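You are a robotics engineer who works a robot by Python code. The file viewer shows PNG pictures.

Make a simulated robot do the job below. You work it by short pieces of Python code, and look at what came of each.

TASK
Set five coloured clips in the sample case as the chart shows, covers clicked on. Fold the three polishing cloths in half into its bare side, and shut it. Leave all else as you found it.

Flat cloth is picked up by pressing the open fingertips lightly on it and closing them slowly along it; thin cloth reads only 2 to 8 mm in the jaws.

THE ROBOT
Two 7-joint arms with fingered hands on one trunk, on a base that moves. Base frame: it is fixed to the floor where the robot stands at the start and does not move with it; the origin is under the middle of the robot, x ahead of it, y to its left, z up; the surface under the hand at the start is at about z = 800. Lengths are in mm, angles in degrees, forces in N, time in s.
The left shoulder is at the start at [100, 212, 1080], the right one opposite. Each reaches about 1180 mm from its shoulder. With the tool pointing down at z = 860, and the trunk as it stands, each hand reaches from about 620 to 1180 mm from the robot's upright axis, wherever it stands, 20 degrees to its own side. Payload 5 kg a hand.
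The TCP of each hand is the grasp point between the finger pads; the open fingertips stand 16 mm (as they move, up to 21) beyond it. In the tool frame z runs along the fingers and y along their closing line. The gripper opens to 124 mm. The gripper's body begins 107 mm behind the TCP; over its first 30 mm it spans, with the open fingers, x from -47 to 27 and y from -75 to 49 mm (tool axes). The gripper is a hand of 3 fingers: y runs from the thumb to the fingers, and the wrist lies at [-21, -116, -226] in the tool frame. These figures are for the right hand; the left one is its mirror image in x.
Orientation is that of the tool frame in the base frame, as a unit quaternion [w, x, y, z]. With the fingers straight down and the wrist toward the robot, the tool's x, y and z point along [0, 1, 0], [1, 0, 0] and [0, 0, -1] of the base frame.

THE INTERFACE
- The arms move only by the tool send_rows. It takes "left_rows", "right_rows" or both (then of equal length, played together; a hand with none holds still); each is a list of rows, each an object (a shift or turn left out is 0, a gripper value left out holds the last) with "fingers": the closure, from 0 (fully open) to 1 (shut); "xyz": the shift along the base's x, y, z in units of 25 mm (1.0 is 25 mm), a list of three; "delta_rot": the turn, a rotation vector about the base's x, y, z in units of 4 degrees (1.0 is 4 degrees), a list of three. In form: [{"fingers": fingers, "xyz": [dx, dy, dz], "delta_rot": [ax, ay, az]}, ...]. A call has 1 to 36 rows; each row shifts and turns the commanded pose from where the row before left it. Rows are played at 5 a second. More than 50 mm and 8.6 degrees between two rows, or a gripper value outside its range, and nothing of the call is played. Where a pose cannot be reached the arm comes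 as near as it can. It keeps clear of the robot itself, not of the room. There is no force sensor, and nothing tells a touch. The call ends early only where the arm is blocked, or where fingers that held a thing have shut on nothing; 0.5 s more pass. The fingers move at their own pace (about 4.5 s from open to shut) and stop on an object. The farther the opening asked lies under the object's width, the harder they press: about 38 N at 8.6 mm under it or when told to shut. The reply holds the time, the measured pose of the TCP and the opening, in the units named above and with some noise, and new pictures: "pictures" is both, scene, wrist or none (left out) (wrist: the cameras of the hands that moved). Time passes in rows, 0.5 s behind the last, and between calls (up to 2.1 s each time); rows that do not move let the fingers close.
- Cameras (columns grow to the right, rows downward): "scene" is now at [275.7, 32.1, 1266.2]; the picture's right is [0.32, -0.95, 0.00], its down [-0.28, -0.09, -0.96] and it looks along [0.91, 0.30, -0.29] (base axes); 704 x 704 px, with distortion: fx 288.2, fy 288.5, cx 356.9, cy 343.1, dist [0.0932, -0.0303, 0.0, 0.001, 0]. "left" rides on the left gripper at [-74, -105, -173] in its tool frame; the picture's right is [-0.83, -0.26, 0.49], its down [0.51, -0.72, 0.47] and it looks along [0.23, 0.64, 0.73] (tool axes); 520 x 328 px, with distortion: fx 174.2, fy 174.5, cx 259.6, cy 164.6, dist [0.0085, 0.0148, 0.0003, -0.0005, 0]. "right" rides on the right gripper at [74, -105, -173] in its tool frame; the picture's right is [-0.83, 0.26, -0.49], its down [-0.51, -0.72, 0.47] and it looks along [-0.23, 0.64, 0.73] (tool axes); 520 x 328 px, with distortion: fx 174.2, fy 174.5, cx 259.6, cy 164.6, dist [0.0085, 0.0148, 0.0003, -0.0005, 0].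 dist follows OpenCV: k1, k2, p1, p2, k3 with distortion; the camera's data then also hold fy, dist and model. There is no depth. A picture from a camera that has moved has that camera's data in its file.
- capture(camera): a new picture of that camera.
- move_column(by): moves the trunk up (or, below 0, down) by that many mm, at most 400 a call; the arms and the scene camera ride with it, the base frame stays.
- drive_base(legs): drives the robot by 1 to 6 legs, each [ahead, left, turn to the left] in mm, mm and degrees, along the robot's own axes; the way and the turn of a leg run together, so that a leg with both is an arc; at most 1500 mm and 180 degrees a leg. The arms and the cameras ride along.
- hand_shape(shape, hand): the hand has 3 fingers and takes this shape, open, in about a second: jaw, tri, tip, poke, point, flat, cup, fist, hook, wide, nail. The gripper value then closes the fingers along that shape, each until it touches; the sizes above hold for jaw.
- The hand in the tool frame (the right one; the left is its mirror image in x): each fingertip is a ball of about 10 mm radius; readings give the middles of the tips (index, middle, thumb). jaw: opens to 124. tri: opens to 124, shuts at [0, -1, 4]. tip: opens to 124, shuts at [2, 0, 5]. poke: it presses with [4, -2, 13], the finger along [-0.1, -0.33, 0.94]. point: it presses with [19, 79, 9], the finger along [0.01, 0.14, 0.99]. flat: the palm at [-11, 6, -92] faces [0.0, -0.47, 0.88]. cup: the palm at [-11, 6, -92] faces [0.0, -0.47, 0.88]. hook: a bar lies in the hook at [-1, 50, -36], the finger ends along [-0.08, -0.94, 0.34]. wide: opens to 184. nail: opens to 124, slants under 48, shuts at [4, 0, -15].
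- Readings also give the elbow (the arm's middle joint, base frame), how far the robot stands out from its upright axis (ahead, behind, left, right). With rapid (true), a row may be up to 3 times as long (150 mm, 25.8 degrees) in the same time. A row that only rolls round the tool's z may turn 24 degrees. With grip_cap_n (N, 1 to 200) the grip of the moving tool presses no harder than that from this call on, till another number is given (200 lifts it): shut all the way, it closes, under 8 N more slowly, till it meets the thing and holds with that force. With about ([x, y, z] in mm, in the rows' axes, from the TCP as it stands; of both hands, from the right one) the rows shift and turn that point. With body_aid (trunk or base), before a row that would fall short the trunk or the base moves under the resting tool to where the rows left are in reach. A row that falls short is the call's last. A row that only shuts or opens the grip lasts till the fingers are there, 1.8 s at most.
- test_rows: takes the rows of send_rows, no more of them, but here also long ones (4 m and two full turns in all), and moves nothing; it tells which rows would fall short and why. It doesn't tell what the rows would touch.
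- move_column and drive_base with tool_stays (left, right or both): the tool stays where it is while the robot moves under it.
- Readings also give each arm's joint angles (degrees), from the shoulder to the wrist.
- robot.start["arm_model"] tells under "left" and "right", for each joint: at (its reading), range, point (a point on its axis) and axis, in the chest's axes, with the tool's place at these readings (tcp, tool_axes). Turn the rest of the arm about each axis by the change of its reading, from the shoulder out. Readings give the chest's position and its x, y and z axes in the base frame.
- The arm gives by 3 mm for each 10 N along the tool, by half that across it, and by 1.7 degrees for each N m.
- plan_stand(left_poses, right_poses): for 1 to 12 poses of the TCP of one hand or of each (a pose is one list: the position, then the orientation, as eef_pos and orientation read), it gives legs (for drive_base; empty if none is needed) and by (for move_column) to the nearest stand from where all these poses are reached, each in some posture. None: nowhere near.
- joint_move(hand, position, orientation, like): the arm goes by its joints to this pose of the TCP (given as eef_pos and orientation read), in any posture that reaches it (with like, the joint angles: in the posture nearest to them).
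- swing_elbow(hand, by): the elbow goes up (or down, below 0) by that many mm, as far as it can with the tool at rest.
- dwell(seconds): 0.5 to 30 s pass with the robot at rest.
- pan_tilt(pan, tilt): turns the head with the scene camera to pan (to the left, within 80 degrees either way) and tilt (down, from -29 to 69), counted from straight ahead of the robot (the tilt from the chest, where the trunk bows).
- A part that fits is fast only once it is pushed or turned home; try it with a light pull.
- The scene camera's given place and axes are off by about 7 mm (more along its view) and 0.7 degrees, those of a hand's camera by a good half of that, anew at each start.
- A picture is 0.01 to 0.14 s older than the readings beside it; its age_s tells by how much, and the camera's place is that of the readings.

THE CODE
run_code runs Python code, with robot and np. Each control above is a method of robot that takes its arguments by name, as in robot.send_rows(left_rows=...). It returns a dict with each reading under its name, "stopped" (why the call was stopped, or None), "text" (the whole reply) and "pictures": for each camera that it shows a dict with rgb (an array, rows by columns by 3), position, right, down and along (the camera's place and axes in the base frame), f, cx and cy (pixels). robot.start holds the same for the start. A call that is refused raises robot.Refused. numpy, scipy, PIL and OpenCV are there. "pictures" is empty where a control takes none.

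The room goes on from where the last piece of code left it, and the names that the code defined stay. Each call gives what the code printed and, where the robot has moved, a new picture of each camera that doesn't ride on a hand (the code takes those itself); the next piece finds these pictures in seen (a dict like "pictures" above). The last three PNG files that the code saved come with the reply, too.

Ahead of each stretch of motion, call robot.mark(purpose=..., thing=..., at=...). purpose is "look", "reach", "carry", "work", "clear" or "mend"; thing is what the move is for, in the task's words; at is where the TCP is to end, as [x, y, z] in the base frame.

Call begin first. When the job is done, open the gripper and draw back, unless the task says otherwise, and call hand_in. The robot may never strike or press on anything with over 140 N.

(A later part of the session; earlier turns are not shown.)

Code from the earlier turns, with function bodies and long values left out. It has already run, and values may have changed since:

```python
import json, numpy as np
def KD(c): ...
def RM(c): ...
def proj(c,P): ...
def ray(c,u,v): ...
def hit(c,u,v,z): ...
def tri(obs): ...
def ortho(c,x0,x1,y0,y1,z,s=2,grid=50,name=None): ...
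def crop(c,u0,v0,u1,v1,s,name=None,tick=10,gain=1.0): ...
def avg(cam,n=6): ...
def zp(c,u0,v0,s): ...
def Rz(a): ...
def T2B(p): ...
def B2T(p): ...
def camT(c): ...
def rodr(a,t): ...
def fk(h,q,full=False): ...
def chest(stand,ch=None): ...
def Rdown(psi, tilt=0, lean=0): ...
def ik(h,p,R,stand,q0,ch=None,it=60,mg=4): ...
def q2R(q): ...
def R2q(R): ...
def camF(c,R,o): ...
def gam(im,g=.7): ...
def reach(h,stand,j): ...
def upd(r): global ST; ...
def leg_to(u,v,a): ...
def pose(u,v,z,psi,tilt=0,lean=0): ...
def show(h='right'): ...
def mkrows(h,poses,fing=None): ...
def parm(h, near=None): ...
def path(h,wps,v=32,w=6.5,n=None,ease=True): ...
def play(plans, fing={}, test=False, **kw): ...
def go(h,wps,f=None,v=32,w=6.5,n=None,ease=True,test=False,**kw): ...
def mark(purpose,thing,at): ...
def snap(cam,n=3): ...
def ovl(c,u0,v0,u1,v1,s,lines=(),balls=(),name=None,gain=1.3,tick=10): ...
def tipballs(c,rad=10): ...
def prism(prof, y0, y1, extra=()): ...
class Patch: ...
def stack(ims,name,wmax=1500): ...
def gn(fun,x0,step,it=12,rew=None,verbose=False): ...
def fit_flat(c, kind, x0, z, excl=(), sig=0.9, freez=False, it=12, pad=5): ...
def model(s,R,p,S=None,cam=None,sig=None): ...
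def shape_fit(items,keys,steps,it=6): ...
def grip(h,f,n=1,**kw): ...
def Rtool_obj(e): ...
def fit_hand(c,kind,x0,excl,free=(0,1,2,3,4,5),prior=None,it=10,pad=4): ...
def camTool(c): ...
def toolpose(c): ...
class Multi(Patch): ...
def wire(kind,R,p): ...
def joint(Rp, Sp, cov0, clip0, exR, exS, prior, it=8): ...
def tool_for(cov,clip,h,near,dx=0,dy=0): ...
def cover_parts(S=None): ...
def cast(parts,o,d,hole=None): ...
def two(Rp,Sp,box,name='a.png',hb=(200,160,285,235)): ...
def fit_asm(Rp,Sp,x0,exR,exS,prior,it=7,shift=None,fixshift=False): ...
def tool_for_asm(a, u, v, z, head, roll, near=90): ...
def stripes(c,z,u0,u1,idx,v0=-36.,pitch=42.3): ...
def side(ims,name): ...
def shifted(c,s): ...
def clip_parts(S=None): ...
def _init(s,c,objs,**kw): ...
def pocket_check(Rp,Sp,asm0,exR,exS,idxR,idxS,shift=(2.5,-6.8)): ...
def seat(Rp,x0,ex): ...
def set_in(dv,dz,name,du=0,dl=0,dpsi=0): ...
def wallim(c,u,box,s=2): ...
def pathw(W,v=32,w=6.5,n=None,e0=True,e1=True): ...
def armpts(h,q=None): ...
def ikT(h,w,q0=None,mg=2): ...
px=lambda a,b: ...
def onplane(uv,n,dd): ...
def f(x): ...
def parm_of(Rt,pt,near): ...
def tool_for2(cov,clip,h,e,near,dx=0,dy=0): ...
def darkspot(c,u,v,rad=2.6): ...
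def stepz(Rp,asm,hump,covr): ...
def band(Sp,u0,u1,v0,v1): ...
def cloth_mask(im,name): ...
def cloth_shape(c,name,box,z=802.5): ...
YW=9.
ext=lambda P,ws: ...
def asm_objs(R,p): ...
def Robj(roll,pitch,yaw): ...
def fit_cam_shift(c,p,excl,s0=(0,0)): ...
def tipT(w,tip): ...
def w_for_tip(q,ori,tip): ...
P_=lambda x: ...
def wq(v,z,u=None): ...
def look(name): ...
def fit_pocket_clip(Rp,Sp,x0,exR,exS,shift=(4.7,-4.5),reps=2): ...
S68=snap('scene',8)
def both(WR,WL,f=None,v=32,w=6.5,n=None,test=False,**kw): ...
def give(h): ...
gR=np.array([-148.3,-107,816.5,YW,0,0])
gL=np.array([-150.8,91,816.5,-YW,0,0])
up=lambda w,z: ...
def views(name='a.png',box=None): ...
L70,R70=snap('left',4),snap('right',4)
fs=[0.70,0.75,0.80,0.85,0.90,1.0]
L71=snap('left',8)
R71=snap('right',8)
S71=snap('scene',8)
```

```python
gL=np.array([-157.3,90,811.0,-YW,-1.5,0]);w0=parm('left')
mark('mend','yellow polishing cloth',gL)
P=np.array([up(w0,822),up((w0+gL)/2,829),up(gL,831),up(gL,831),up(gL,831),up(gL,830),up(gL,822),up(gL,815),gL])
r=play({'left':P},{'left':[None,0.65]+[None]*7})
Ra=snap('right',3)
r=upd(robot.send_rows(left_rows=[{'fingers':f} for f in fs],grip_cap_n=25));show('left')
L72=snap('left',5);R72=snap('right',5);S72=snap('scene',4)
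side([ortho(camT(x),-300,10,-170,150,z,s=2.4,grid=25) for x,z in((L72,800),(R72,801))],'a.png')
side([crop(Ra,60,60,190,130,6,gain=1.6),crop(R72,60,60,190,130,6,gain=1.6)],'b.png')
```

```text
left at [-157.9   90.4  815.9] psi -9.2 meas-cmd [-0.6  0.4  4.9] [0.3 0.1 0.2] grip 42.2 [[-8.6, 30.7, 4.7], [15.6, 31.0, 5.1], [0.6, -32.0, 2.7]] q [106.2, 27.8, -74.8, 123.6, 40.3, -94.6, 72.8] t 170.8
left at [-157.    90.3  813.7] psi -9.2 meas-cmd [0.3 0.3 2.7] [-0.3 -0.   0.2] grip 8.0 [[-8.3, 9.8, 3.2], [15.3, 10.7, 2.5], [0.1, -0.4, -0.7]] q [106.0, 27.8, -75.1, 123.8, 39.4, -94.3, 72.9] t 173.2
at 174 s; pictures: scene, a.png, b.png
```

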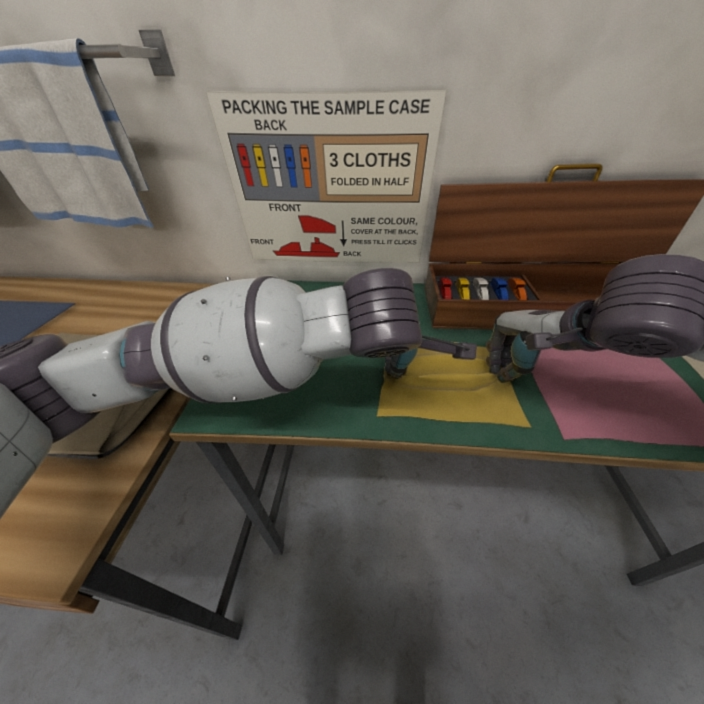

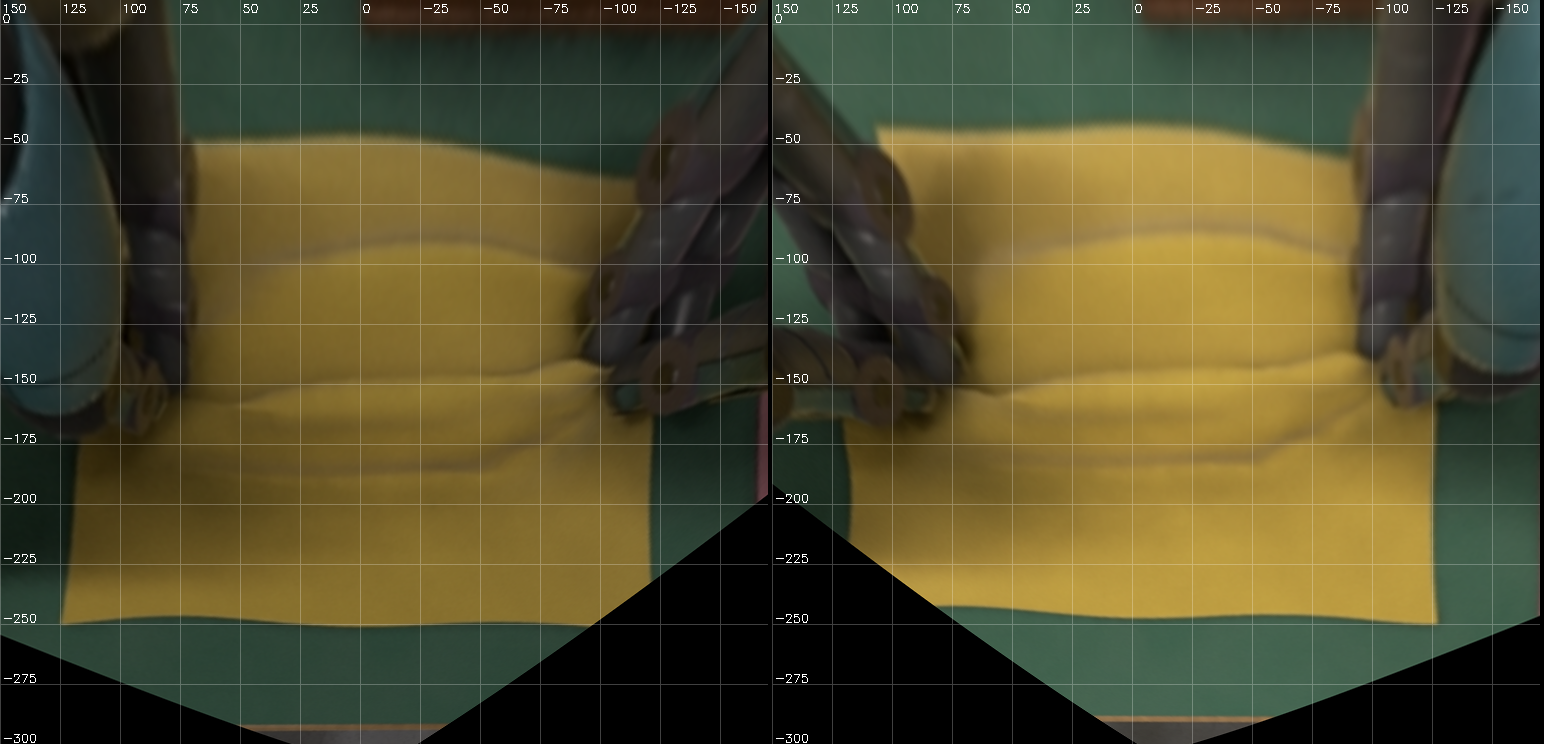

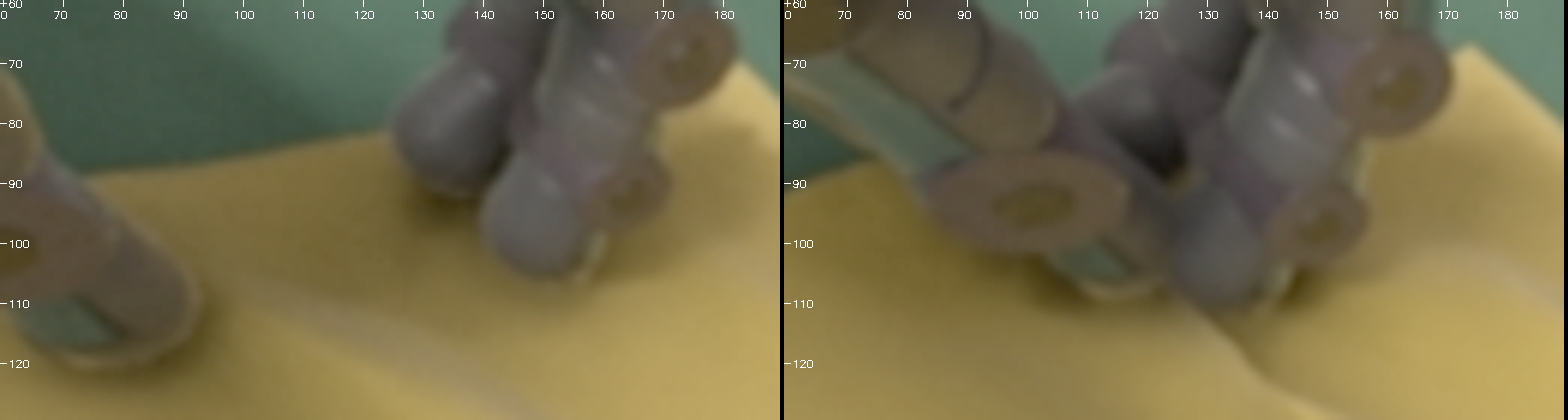

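```python
wR=parm('right');wL=parm('left')
mark('work','yellow polishing cloth',up(wR,850))
zs=[820,829,839,850]
r=play({'right':np.array([up(wR,z) for z in zs]),'left':np.array([up(wL,z-1.5) for z in zs])})
L73,R73=views()
S73=snap('scene',4);crop(S73,360,320,560,450,6,'b.png',gain=1.4)
```

```text
STOPPED: stopped in row 4 (left hand): the held thing left the tool; the commanded pose is now the measured one
t: 175.5
left_eef_pos: [544.5, 522.4, 848.7]
left_orientation: [0.008, 0.691, 0.722, 0.01]
left_grip_width: 0.0
left_shape: jaw
left_fingertips: [[-8.4, 8.4, 5.2], [15.2, 6.6, 4.3], [0.7, -4.5, 3.2]]
left_joint angles: [108.7, 27.3, -72.9, 124.1, 43.3, -96.6, 72.7]
left_elbow: [298.0, 948.2, 954.9]
right_eef_pos: [592.4, 329.3, 851.0]
right_orientation: [-0.001, 0.569, 0.823, -0.001]
right_grip_width: 3.8
right_shape: jaw
right_fingertips: [[7.5, 11.5, 3.1], [-15.3, 5.9, 2.8], [1.0, -6.3, 0.8]]
right_joint angles: [132.3, 73.8, -96.9, 132.0, 59.2, -66.9, 59.7]
right_elbow: [330.9, -144.0, 1093.0]
left joints allow a turn about the tool's z of: [240.0, -90.0]
right joints allow a turn about the tool's z of: [110.0, -220.0]
trunk travel left (down, up): [-268.0, 295.0]
robot x, y, heading: [-99.5, 424.0, 15.3]
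stands out: [710.0, 300.0, 480.0, 740.0]
chest position: [-19.6, 445.5, 1091.7]
chest axes: [[0.7756, 0.2119, -0.5947], [-0.2635, 0.9647, 0.0], [0.5736, 0.1567, 0.804]]
head pan, tilt: [0.0, 42.0]
stopped in row 4 (left hand): the held thing left the tool; the commanded pose is now the measured one
right at [-149.  -108.5  851. ] psi 9.1 meas-cmd [0. 0. 0.] [0. 0. 0.] grip 3.8 [[7.5, 11.5, 3.1], [-15.3, 5.9, 2.8], [1.0, -6.3, 0.8]] q [132.3, 73.8, -96.9, 132.0, 59.2, -66.9, 59.7] t 175.5
left at [-157.    90.3  848.7] psi -9.1 meas-cmd [0. 0. 0.] [0. 0. 0.] grip 0.0 [[-8.4, 8.4, 5.2], [15.2, 6.6, 4.3], [0.7, -4.5, 3.2]] q [108.7, 27.3, -72.9, 124.1, 43.3, -96.6, 72.7] t 175.5
at 175 s; pictures: scene, a.png, b.png
```

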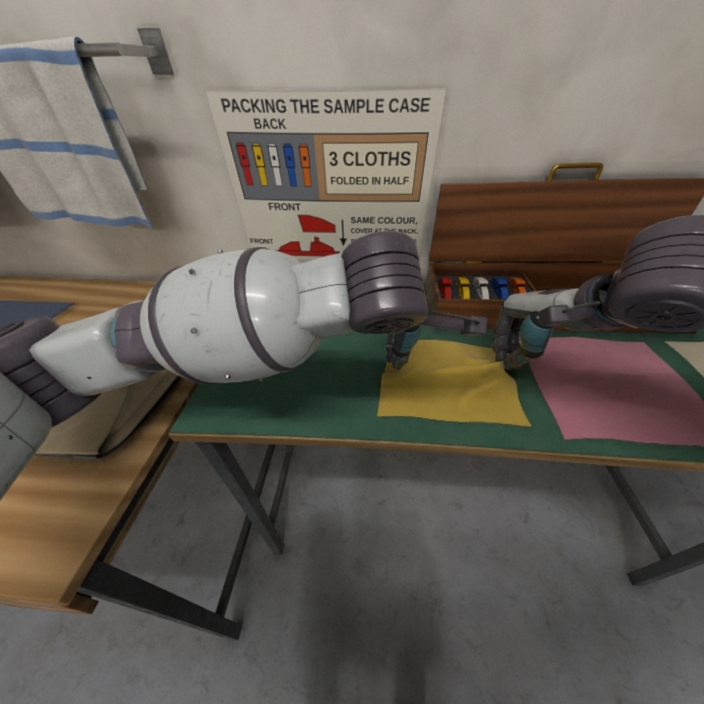

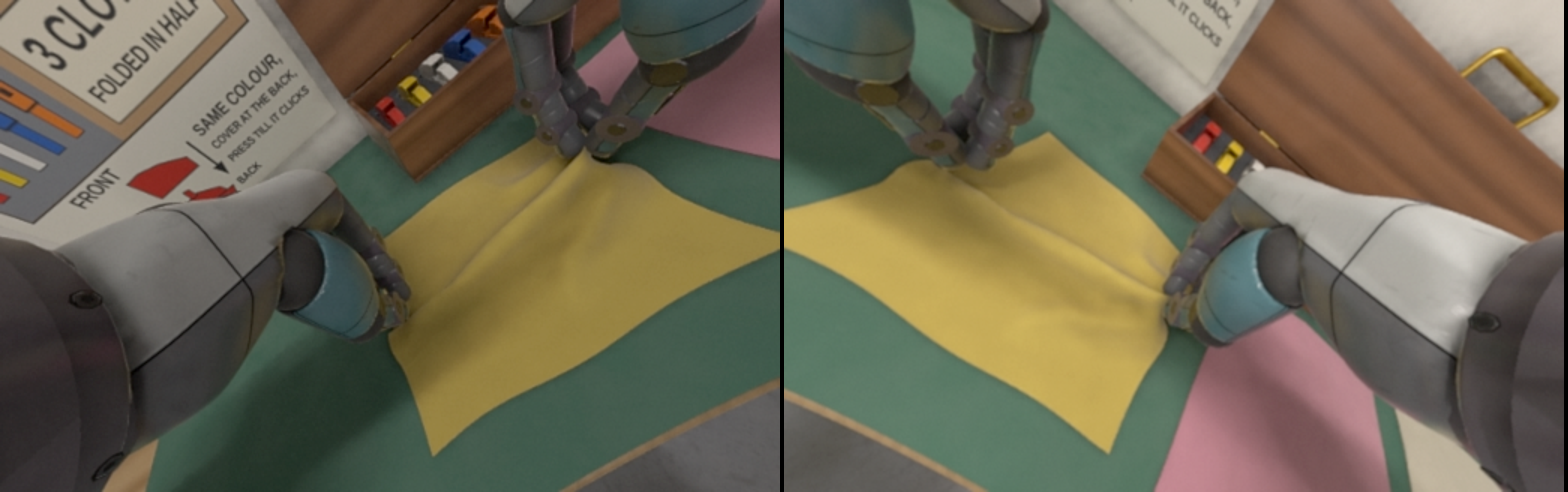

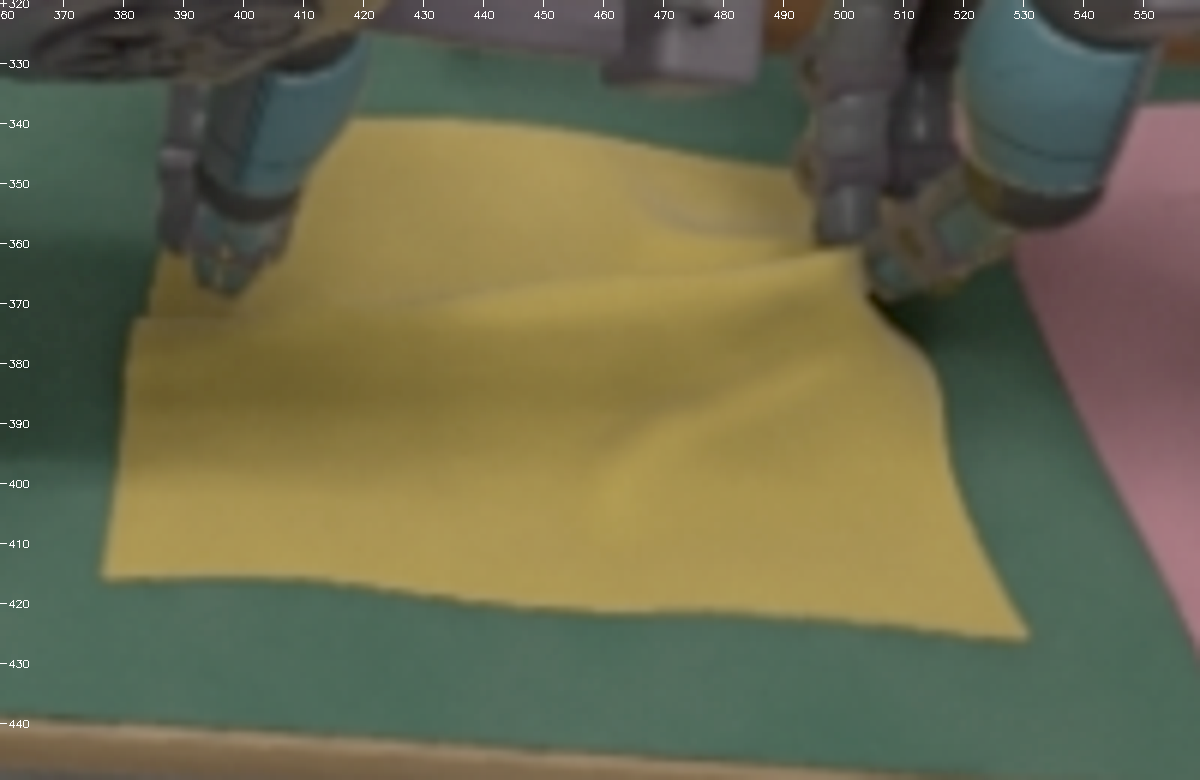

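```python
L73=snap('left',6);R73=snap('right',6);S73=snap('scene',6)
side([crop(R73,50,70,200,170,7,gain=1.5),crop(L73,230,170,330,300,5,gain=1.5)],'a.png')
side([ortho(camT(x),-300,10,-170,150,z,s=2.4,grid=25) for x,z in((L73,800),(R73,801))],'b.png')
side([ortho(camT(x),-220,-100,-20,150,z,s=4,grid=25) for x,z in((L73,820),(shifted(S73,(2,-8)),822))],'c.png')
```

```text
at 175 s; pictures: a.png, b.png, c.png
```

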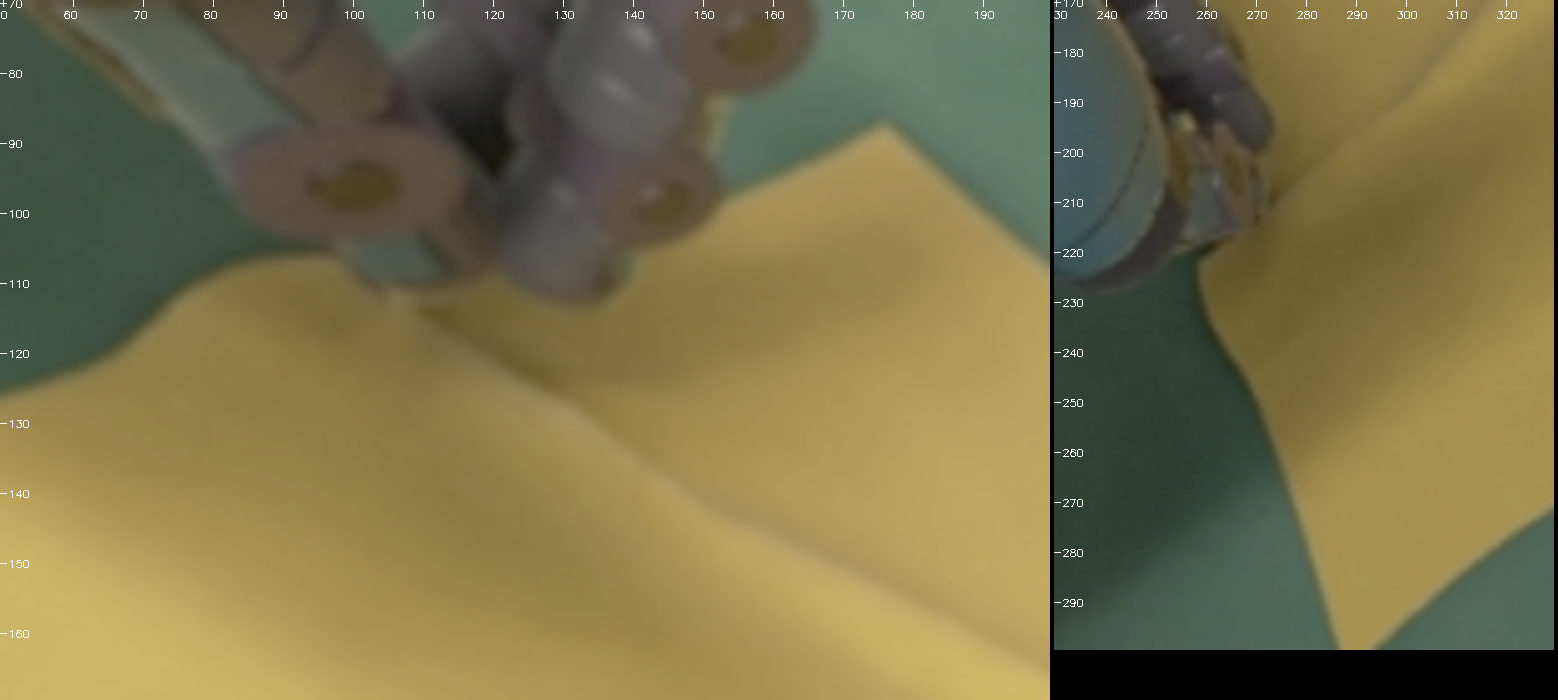

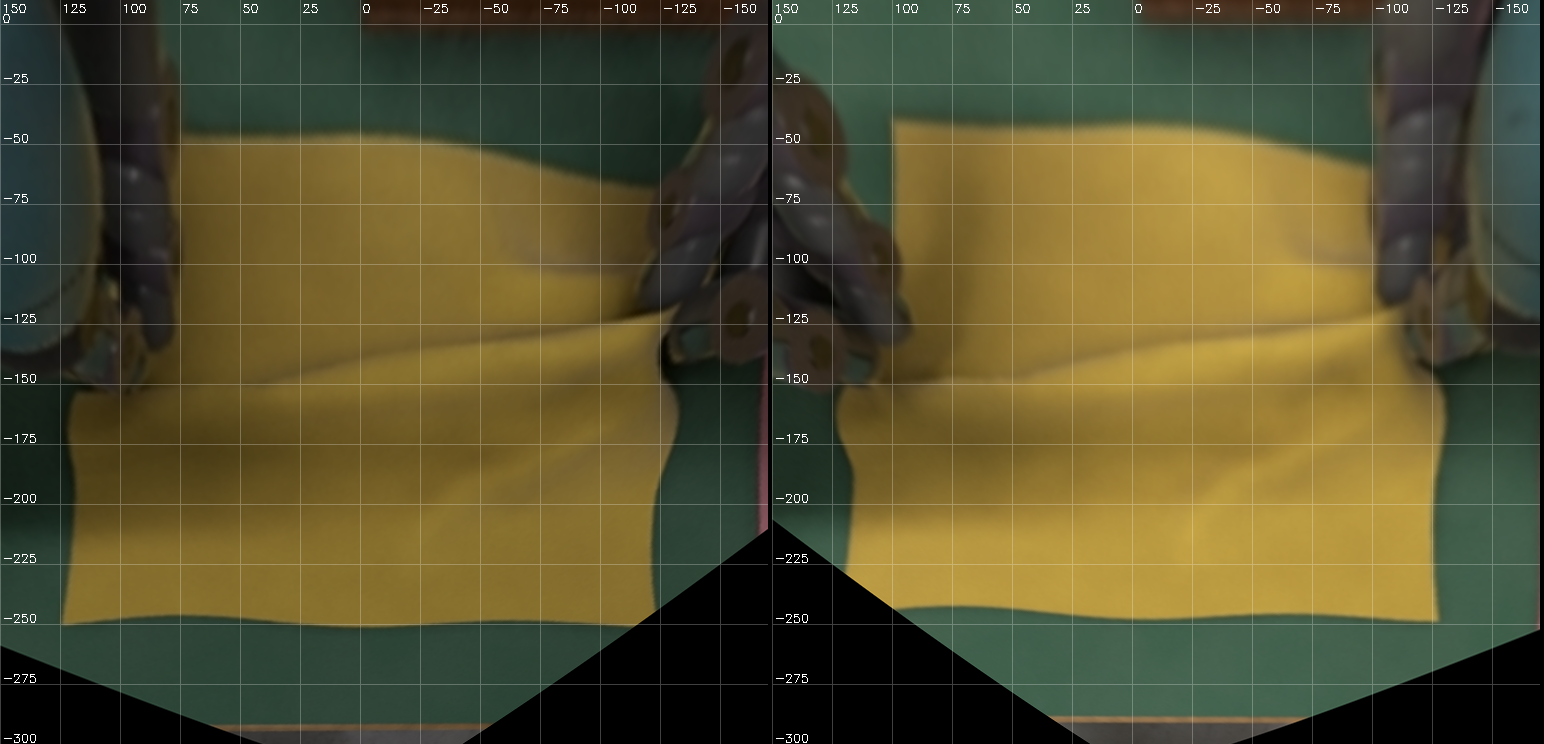

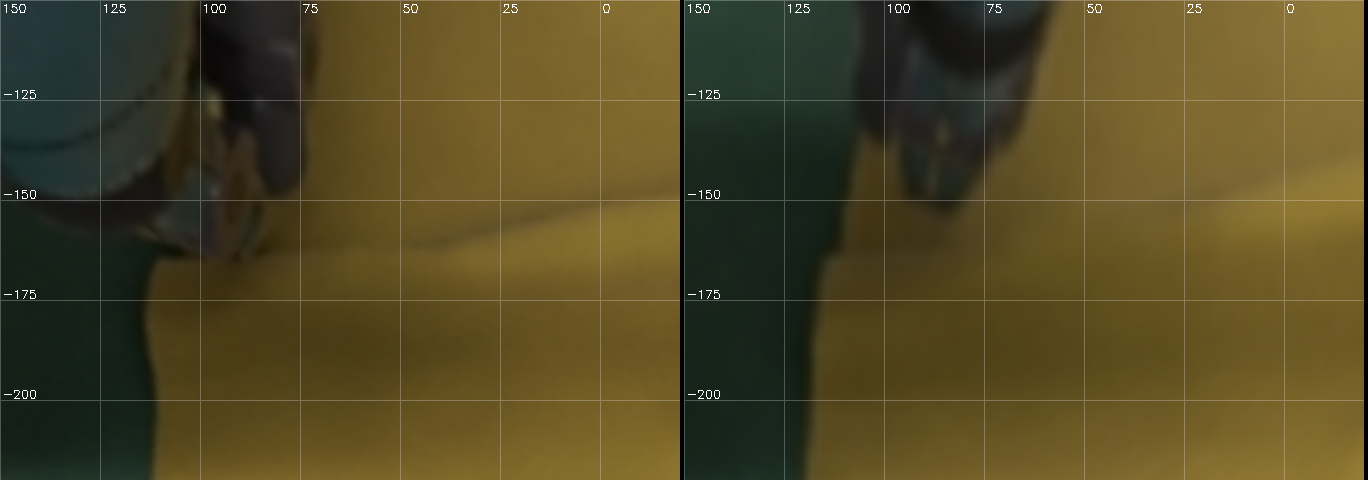

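```python
gL=np.array([-148.5,83,811.0,-YW,-0.9,0]);w0=parm('left')
mark('mend','yellow polishing cloth',gL)
P=np.array([up(w0+(gL-w0)*k,z) for k,z in((.3,849),(.7,849),(1,849),(1,848),(1,846),(1,838),(1,828),(1,819),(1,813.5),(1,811))])
r=play({'left':P},{'left':0.63})
Ra=snap('right',3)
fs2=[0.68,0.73,0.78,0.83,0.88,0.93,1.0]
r=play({'left':np.array([up(gL,z) for z in(811,810.8,810.5,810.2,809.9,809.6,809.6)])},{'left':fs2},grip_cap_n=25)
r=grip('left',1.0)
L74=snap('left',5);R74=snap('right',5);S74=snap('scene',4)
side([ortho(camT(x),-300,10,-170,150,z,s=2.4,grid=25) for x,z in((L74,800),(R74,801))],'a.png')
side([crop(Ra,60,70,190,160,6,gain=1.6),crop(R74,60,70,190,160,6,gain=1.6)],'b.png')
```

```text
left at [-148.8   82.7  815.8] psi -9.1 meas-cmd [-0.3 -0.3  4.8] [ 0.2 -0.1  0.1] grip 46.4 [[-8.9, 33.5, 4.7], [16.0, 32.0, 4.9], [0.8, -33.9, 3.1]] q [106.8, 26.7, -74.8, 121.7, 41.0, -94.2, 72.4] t 177.9
left at [-148.7   82.8  813.6] psi -9.2 meas-cmd [-0.2 -0.2  4. ] [-0.5 -0.3  0.2] grip 11.8 [[-9.1, 13.4, 3.1], [15.9, 10.8, 1.6], [-1.1, -5.7, -0.1]] q [106.5, 26.8, -75.1, 122.1, 40.1, -93.8, 72.6] t 180.5
left at [-148.8   82.7  814.1] psi -9.2 meas-cmd [-0.3 -0.3  4.5] [-0.5 -0.3  0.2] grip 8.0 [[-8.0, 12.5, 3.8], [15.8, 8.8, 1.8], [-0.8, -5.6, 1.9]] q [106.5, 26.9, -75.0, 122.1, 40.1, -93.9, 72.6] t 181.3
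at 181 s; pictures: scene, a.png, b.png
```

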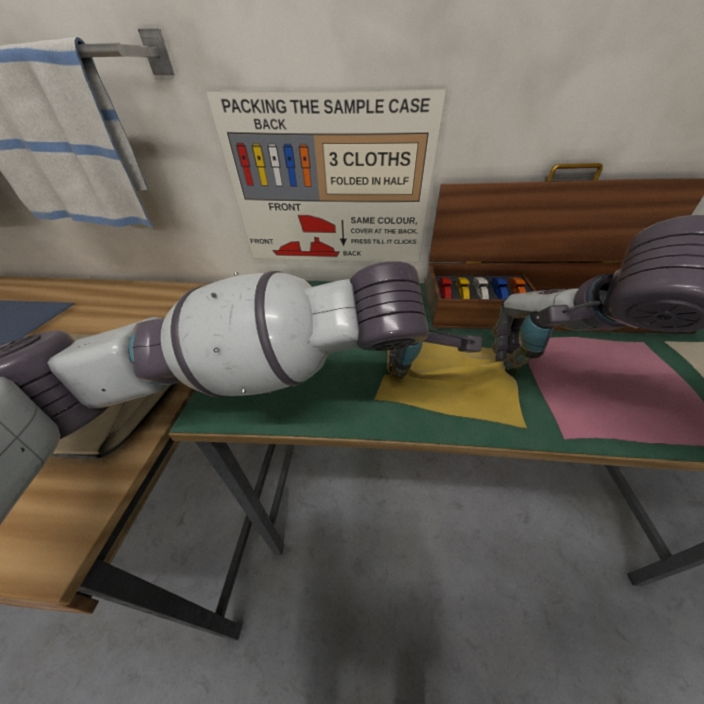

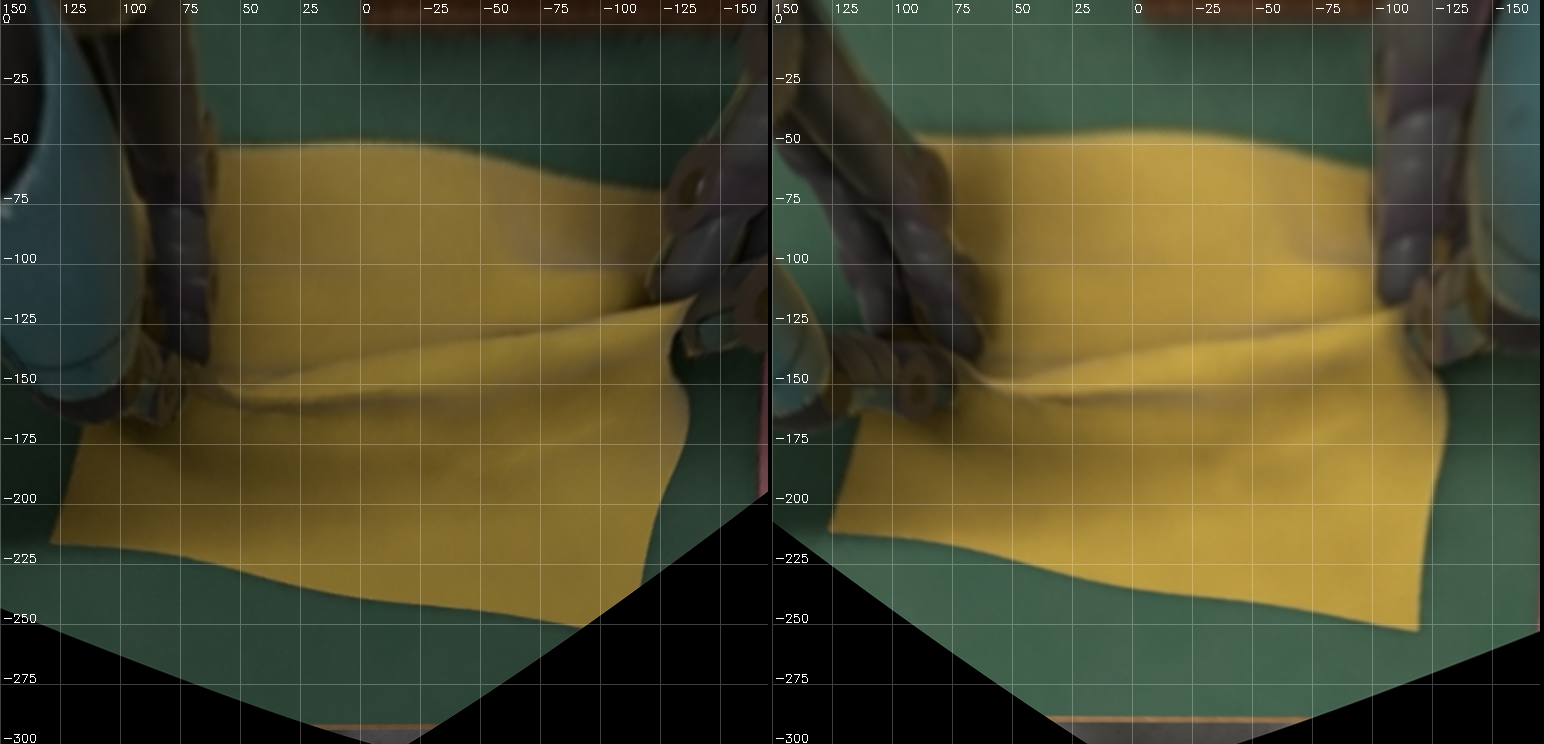

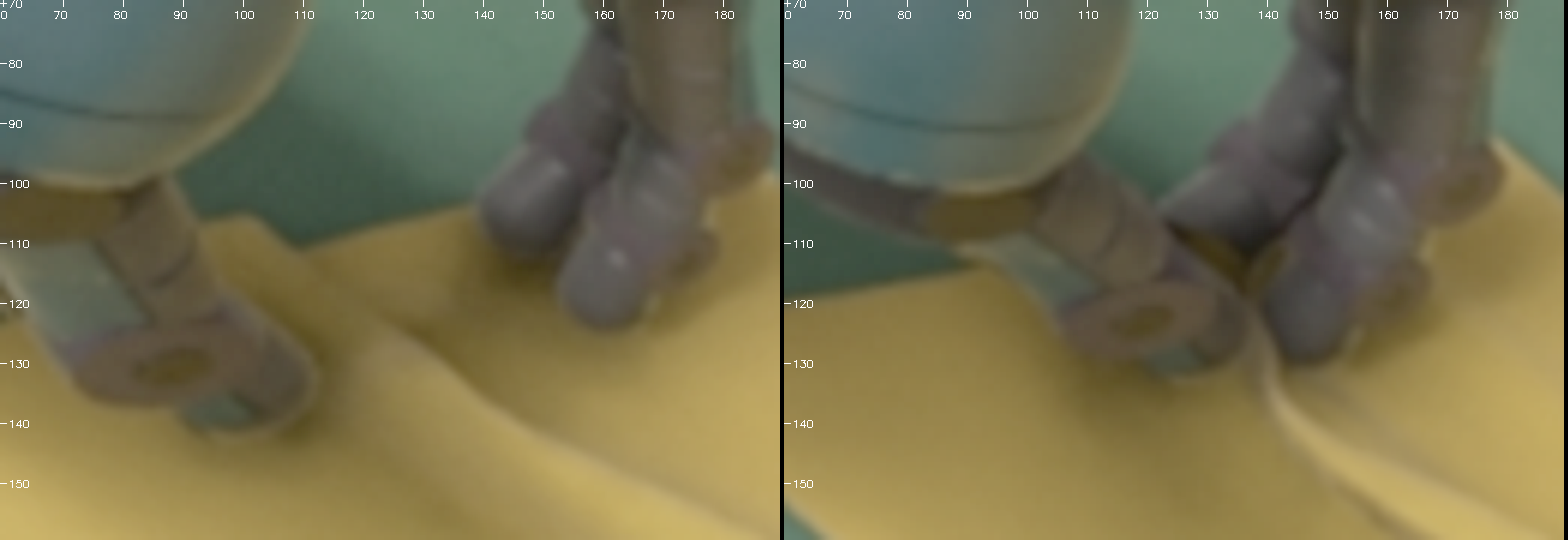

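```python
w0=parm('left');fs3=[0.92,0.87,0.82,0.77,0.72,0.67,0.63,0.63]
k=np.array([.1,.22,.36,.5,.64,.78,.9,1.]);P=np.array([np.r_[w0[0]-36*a,w0[1]+3*a,810.8+.8*a,-YW,-1.5,0] for a in k])
mark('mend','yellow polishing cloth',P[-1])
r=play({'left':P},{'left':fs3})
L75=snap('left',5);R75=snap('right',5);S75=snap('scene',4)
side([ortho(camT(x),-300,10,-170,150,z,s=2.4,grid=25) for x,z in((L75,800),(R75,801))],'a.png')
side([crop(R75,20,60,200,170,6,gain=1.6)],'b.png')
```

```text
left at [-182.2   86.5  815.6] psi -9.0 meas-cmd [2.3 0.5 4. ] [ 0.3 -0.3  0. ] grip 50.9 [[-9.4, 33.0, 5.4], [16.0, 33.3, 4.4], [-1.2, -38.6, 3.2]] q [105.5, 27.4, -74.6, 126.8, 39.8, -97.1, 75.1] t 183.4
at 184 s; pictures: scene, a.png, b.png
```

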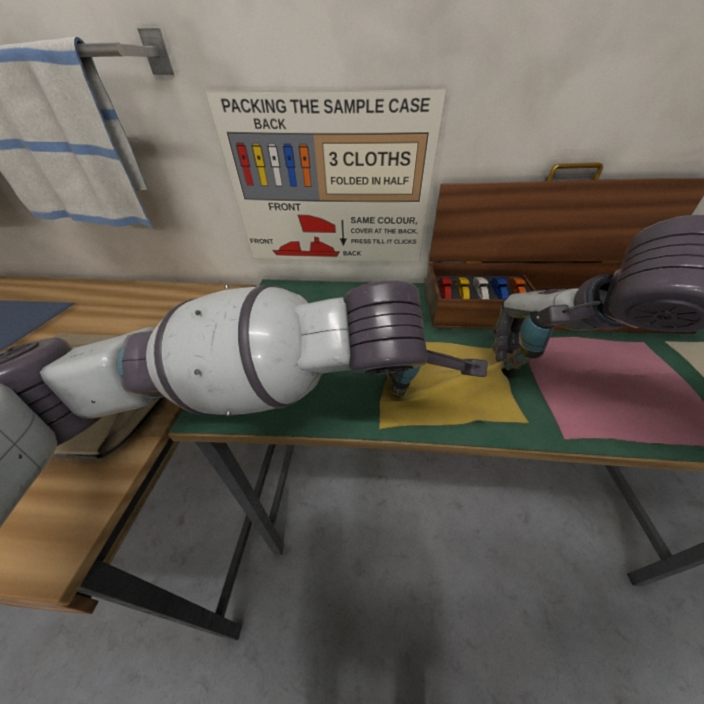

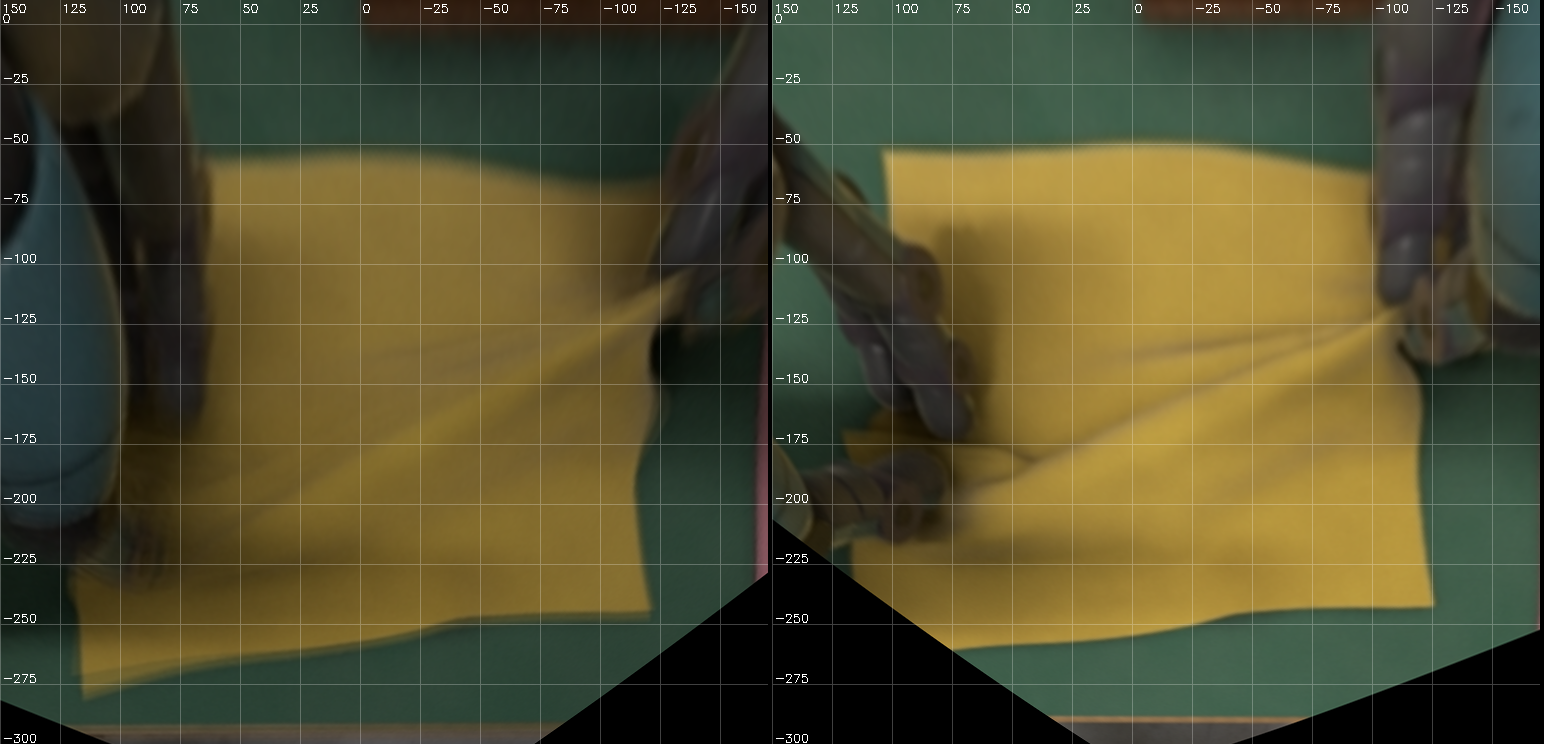

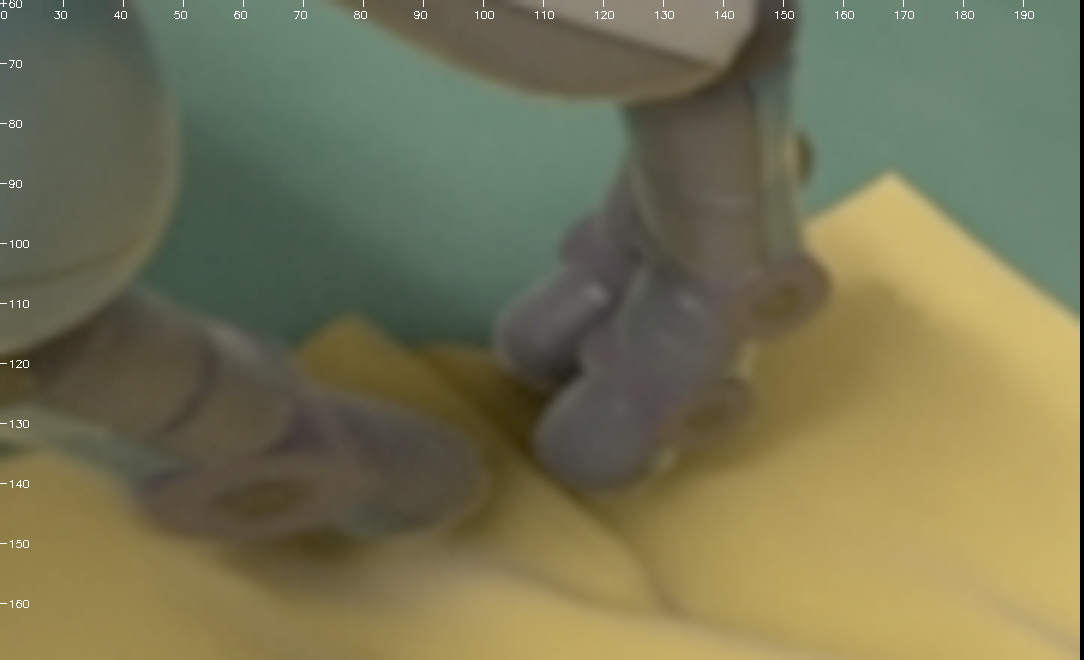

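```python
r=upd(robot.capture(camera='left'));print(r['text'][:900])
L75=snap('left',5);R75=snap('right',5);S75=snap('scene',4)
side([ortho(camT(x),-300,10,-170,150,z,s=2.4,grid=25) for x,z in((L75,800),(R75,801))],'a.png')
side([crop(R75,20,60,200,170,5,gain=1.6),crop(L75,220,150,330,290,4,gain=1.6)],'b.png')
```

```text
taken
at 184 s; pictures: a.png, b.png
```

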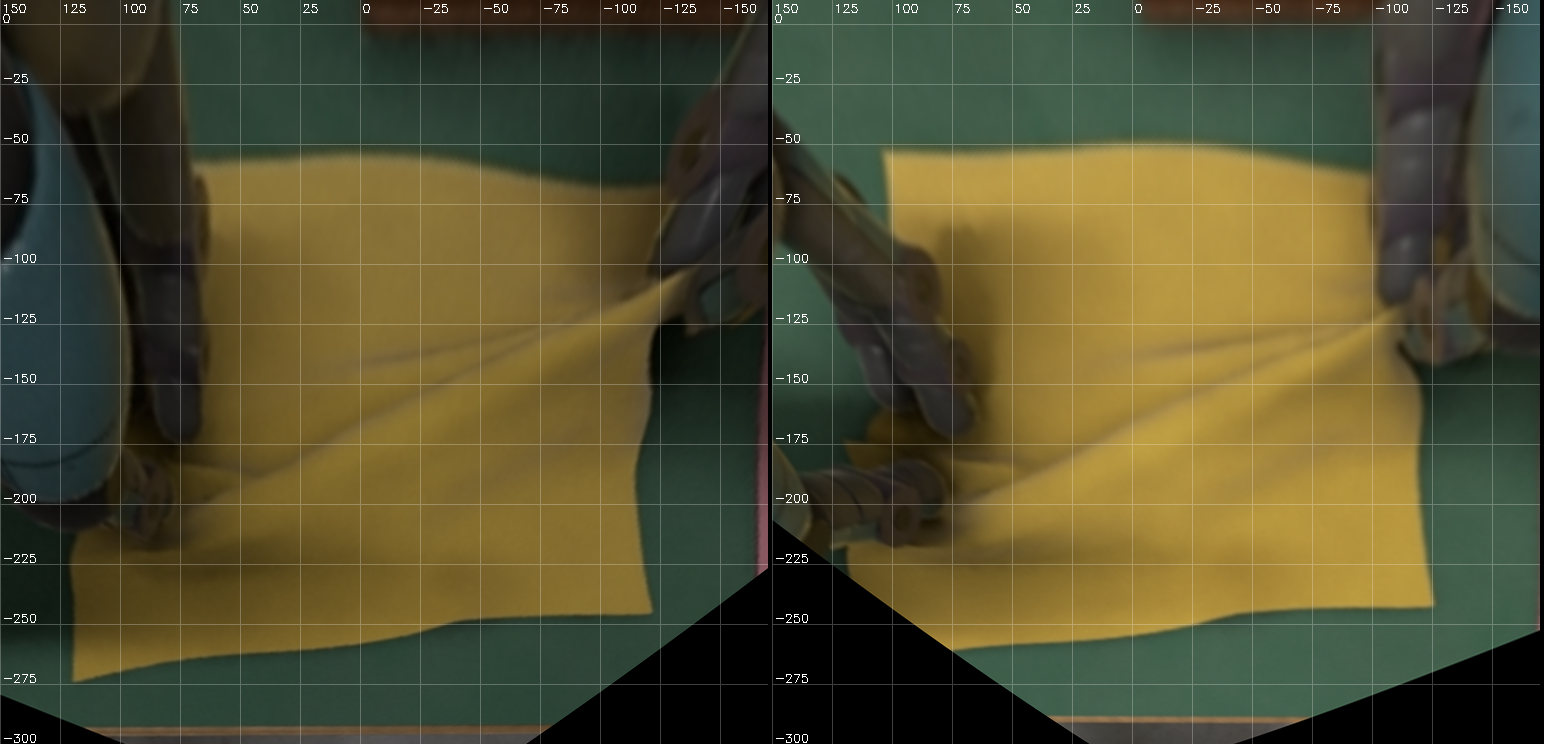

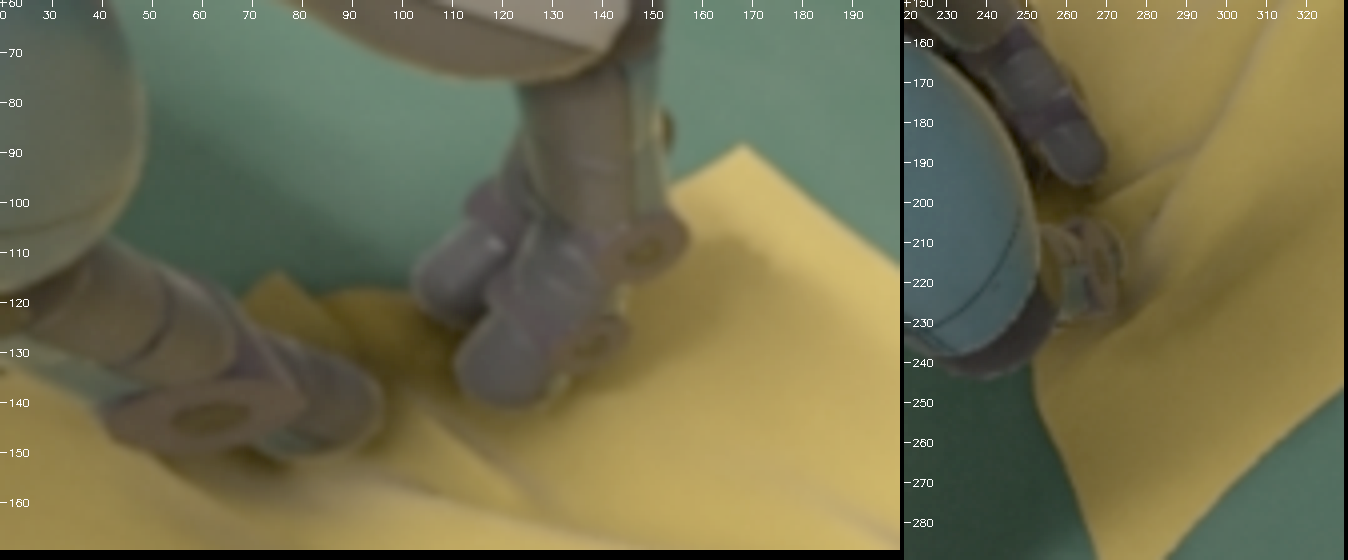

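```python
r=upd(robot.dwell(seconds=0.5));show('left');show('right')
L75=snap('left',3);R75=snap('right',3)
side([crop(R75,20,60,200,170,5,gain=1.6),crop(L75,220,150,330,290,4,gain=1.6)],'b.png')
```

```text
left at [-182.9   86.1  814.8] psi -9.2 meas-cmd [1.6 0.1 3.2] [-0.4 -0.2  0.2] grip 25.1 [[-7.8, 19.0, 2.9], [16.2, 23.0, 4.9], [-0.5, -17.4, 2.4]] q [105.4, 27.5, -75.0, 127.2, 39.0, -97.0, 75.1] t 184.9
right at [-149.2 -108.3  851. ] psi 9.1 meas-cmd [-0.3  0.2  0. ] [0. 0. 0.] grip 3.8 [[7.5, 11.5, 3.1], [-15.3, 5.9, 2.8], [1.0, -6.3, 0.8]] q [132.4, 73.8, -96.9, 132.0, 59.2, -67.0, 59.7] t 184.9
at 185 s; pictures: scene, b.png
```

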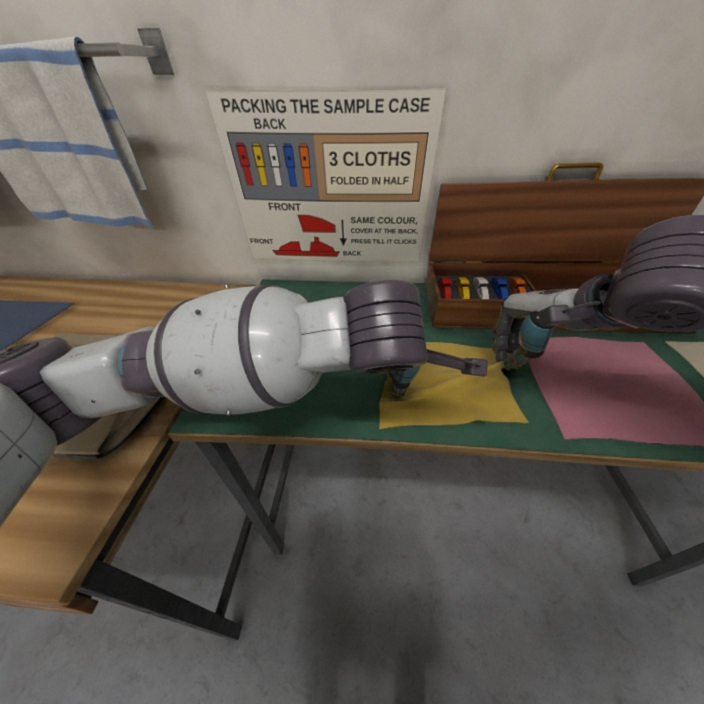

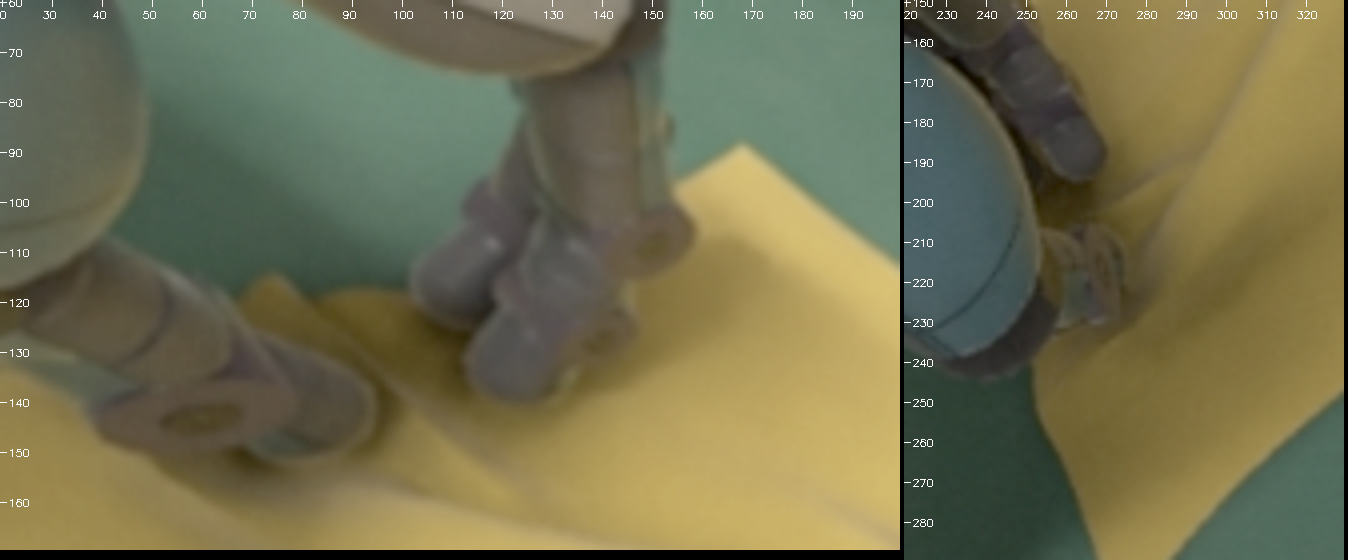

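```python
gL=np.array([-164,84,811.8,-YW,-1.0,0]);w0=parm('left')
mark('mend','yellow polishing cloth',gL)
P=np.array([up(w0+(gL-w0)*k,z) for k,z in((0,820),(.1,830),(.5,835),(.9,835),(1,832),(1,824),(1,816),(1,811.8))])
r=play({'left':P},{'left':[None,0.62]+[None]*6})
def gather_rows(g,f0=0.62,adv=22):
    fs=list(np.linspace(f0,0.95,8)[1:])+[1.0];d=np.array([np.cos(np.radians(g[3])),np.sin(np.radians(g[3]))])
    ks=np.r_[np.linspace(0,1,8)[1:]*.95,1]
    return np.array([np.r_[g[:2]+d*adv*k,g[2]-1.2*k,g[3:]] for k in ks]),fs
Ra=snap('right',2)
P,f=gather_rows(gL);r=play({'left':P},{'left':f},grip_cap_n=25);r=grip('left',1.0)
L76=snap('left',4);R76=snap('right',4);S76=snap('scene',4)
side([ortho(camT(x),-300,10,-170,150,z,s=2.4,grid=25) for x,z in((L76,800),(R76,801))],'a.png')
side([crop(Ra,50,70,190,170,5,gain=1.6),crop(R76,50,70,190,170,5,gain=1.6)],'b.png')
```

```text
left at [-164.7   83.9  815.7] psi -9.2 meas-cmd [-0.7 -0.1  3.9] [ 0.  -0.2  0.2] grip 47.1 [[-7.7, 32.3, 5.5], [15.6, 33.2, 5.3], [0.5, -34.0, 2.7]] q [106.4, 27.1, -75.0, 124.1, 40.5, -95.3, 73.7] t 186.9
left at [-144.1   80.8  814.3] psi -9.2 meas-cmd [-1.8  0.3  3.7] [-0.3 -0.2  0.2] grip 7.6 [[-8.8, 8.8, 3.1], [15.4, 7.7, 2.0], [-2.1, -7.2, 1.5]] q [106.4, 26.4, -74.7, 121.2, 40.2, -93.7, 72.0] t 189.0
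left at [-143.4   80.   814.5] psi -9.1 meas-cmd [-1.1 -0.6  3.9] [-0.3 -0.4  0.1] grip 3.4 [[-10.3, 7.6, 4.3], [15.5, 4.9, 0.8], [-1.1, -3.5, 0.7]] q [106.4, 26.4, -74.7, 121.2, 40.1, -93.7, 72.0] t 189.6
at 190 s; pictures: scene, a.png, b.png
```

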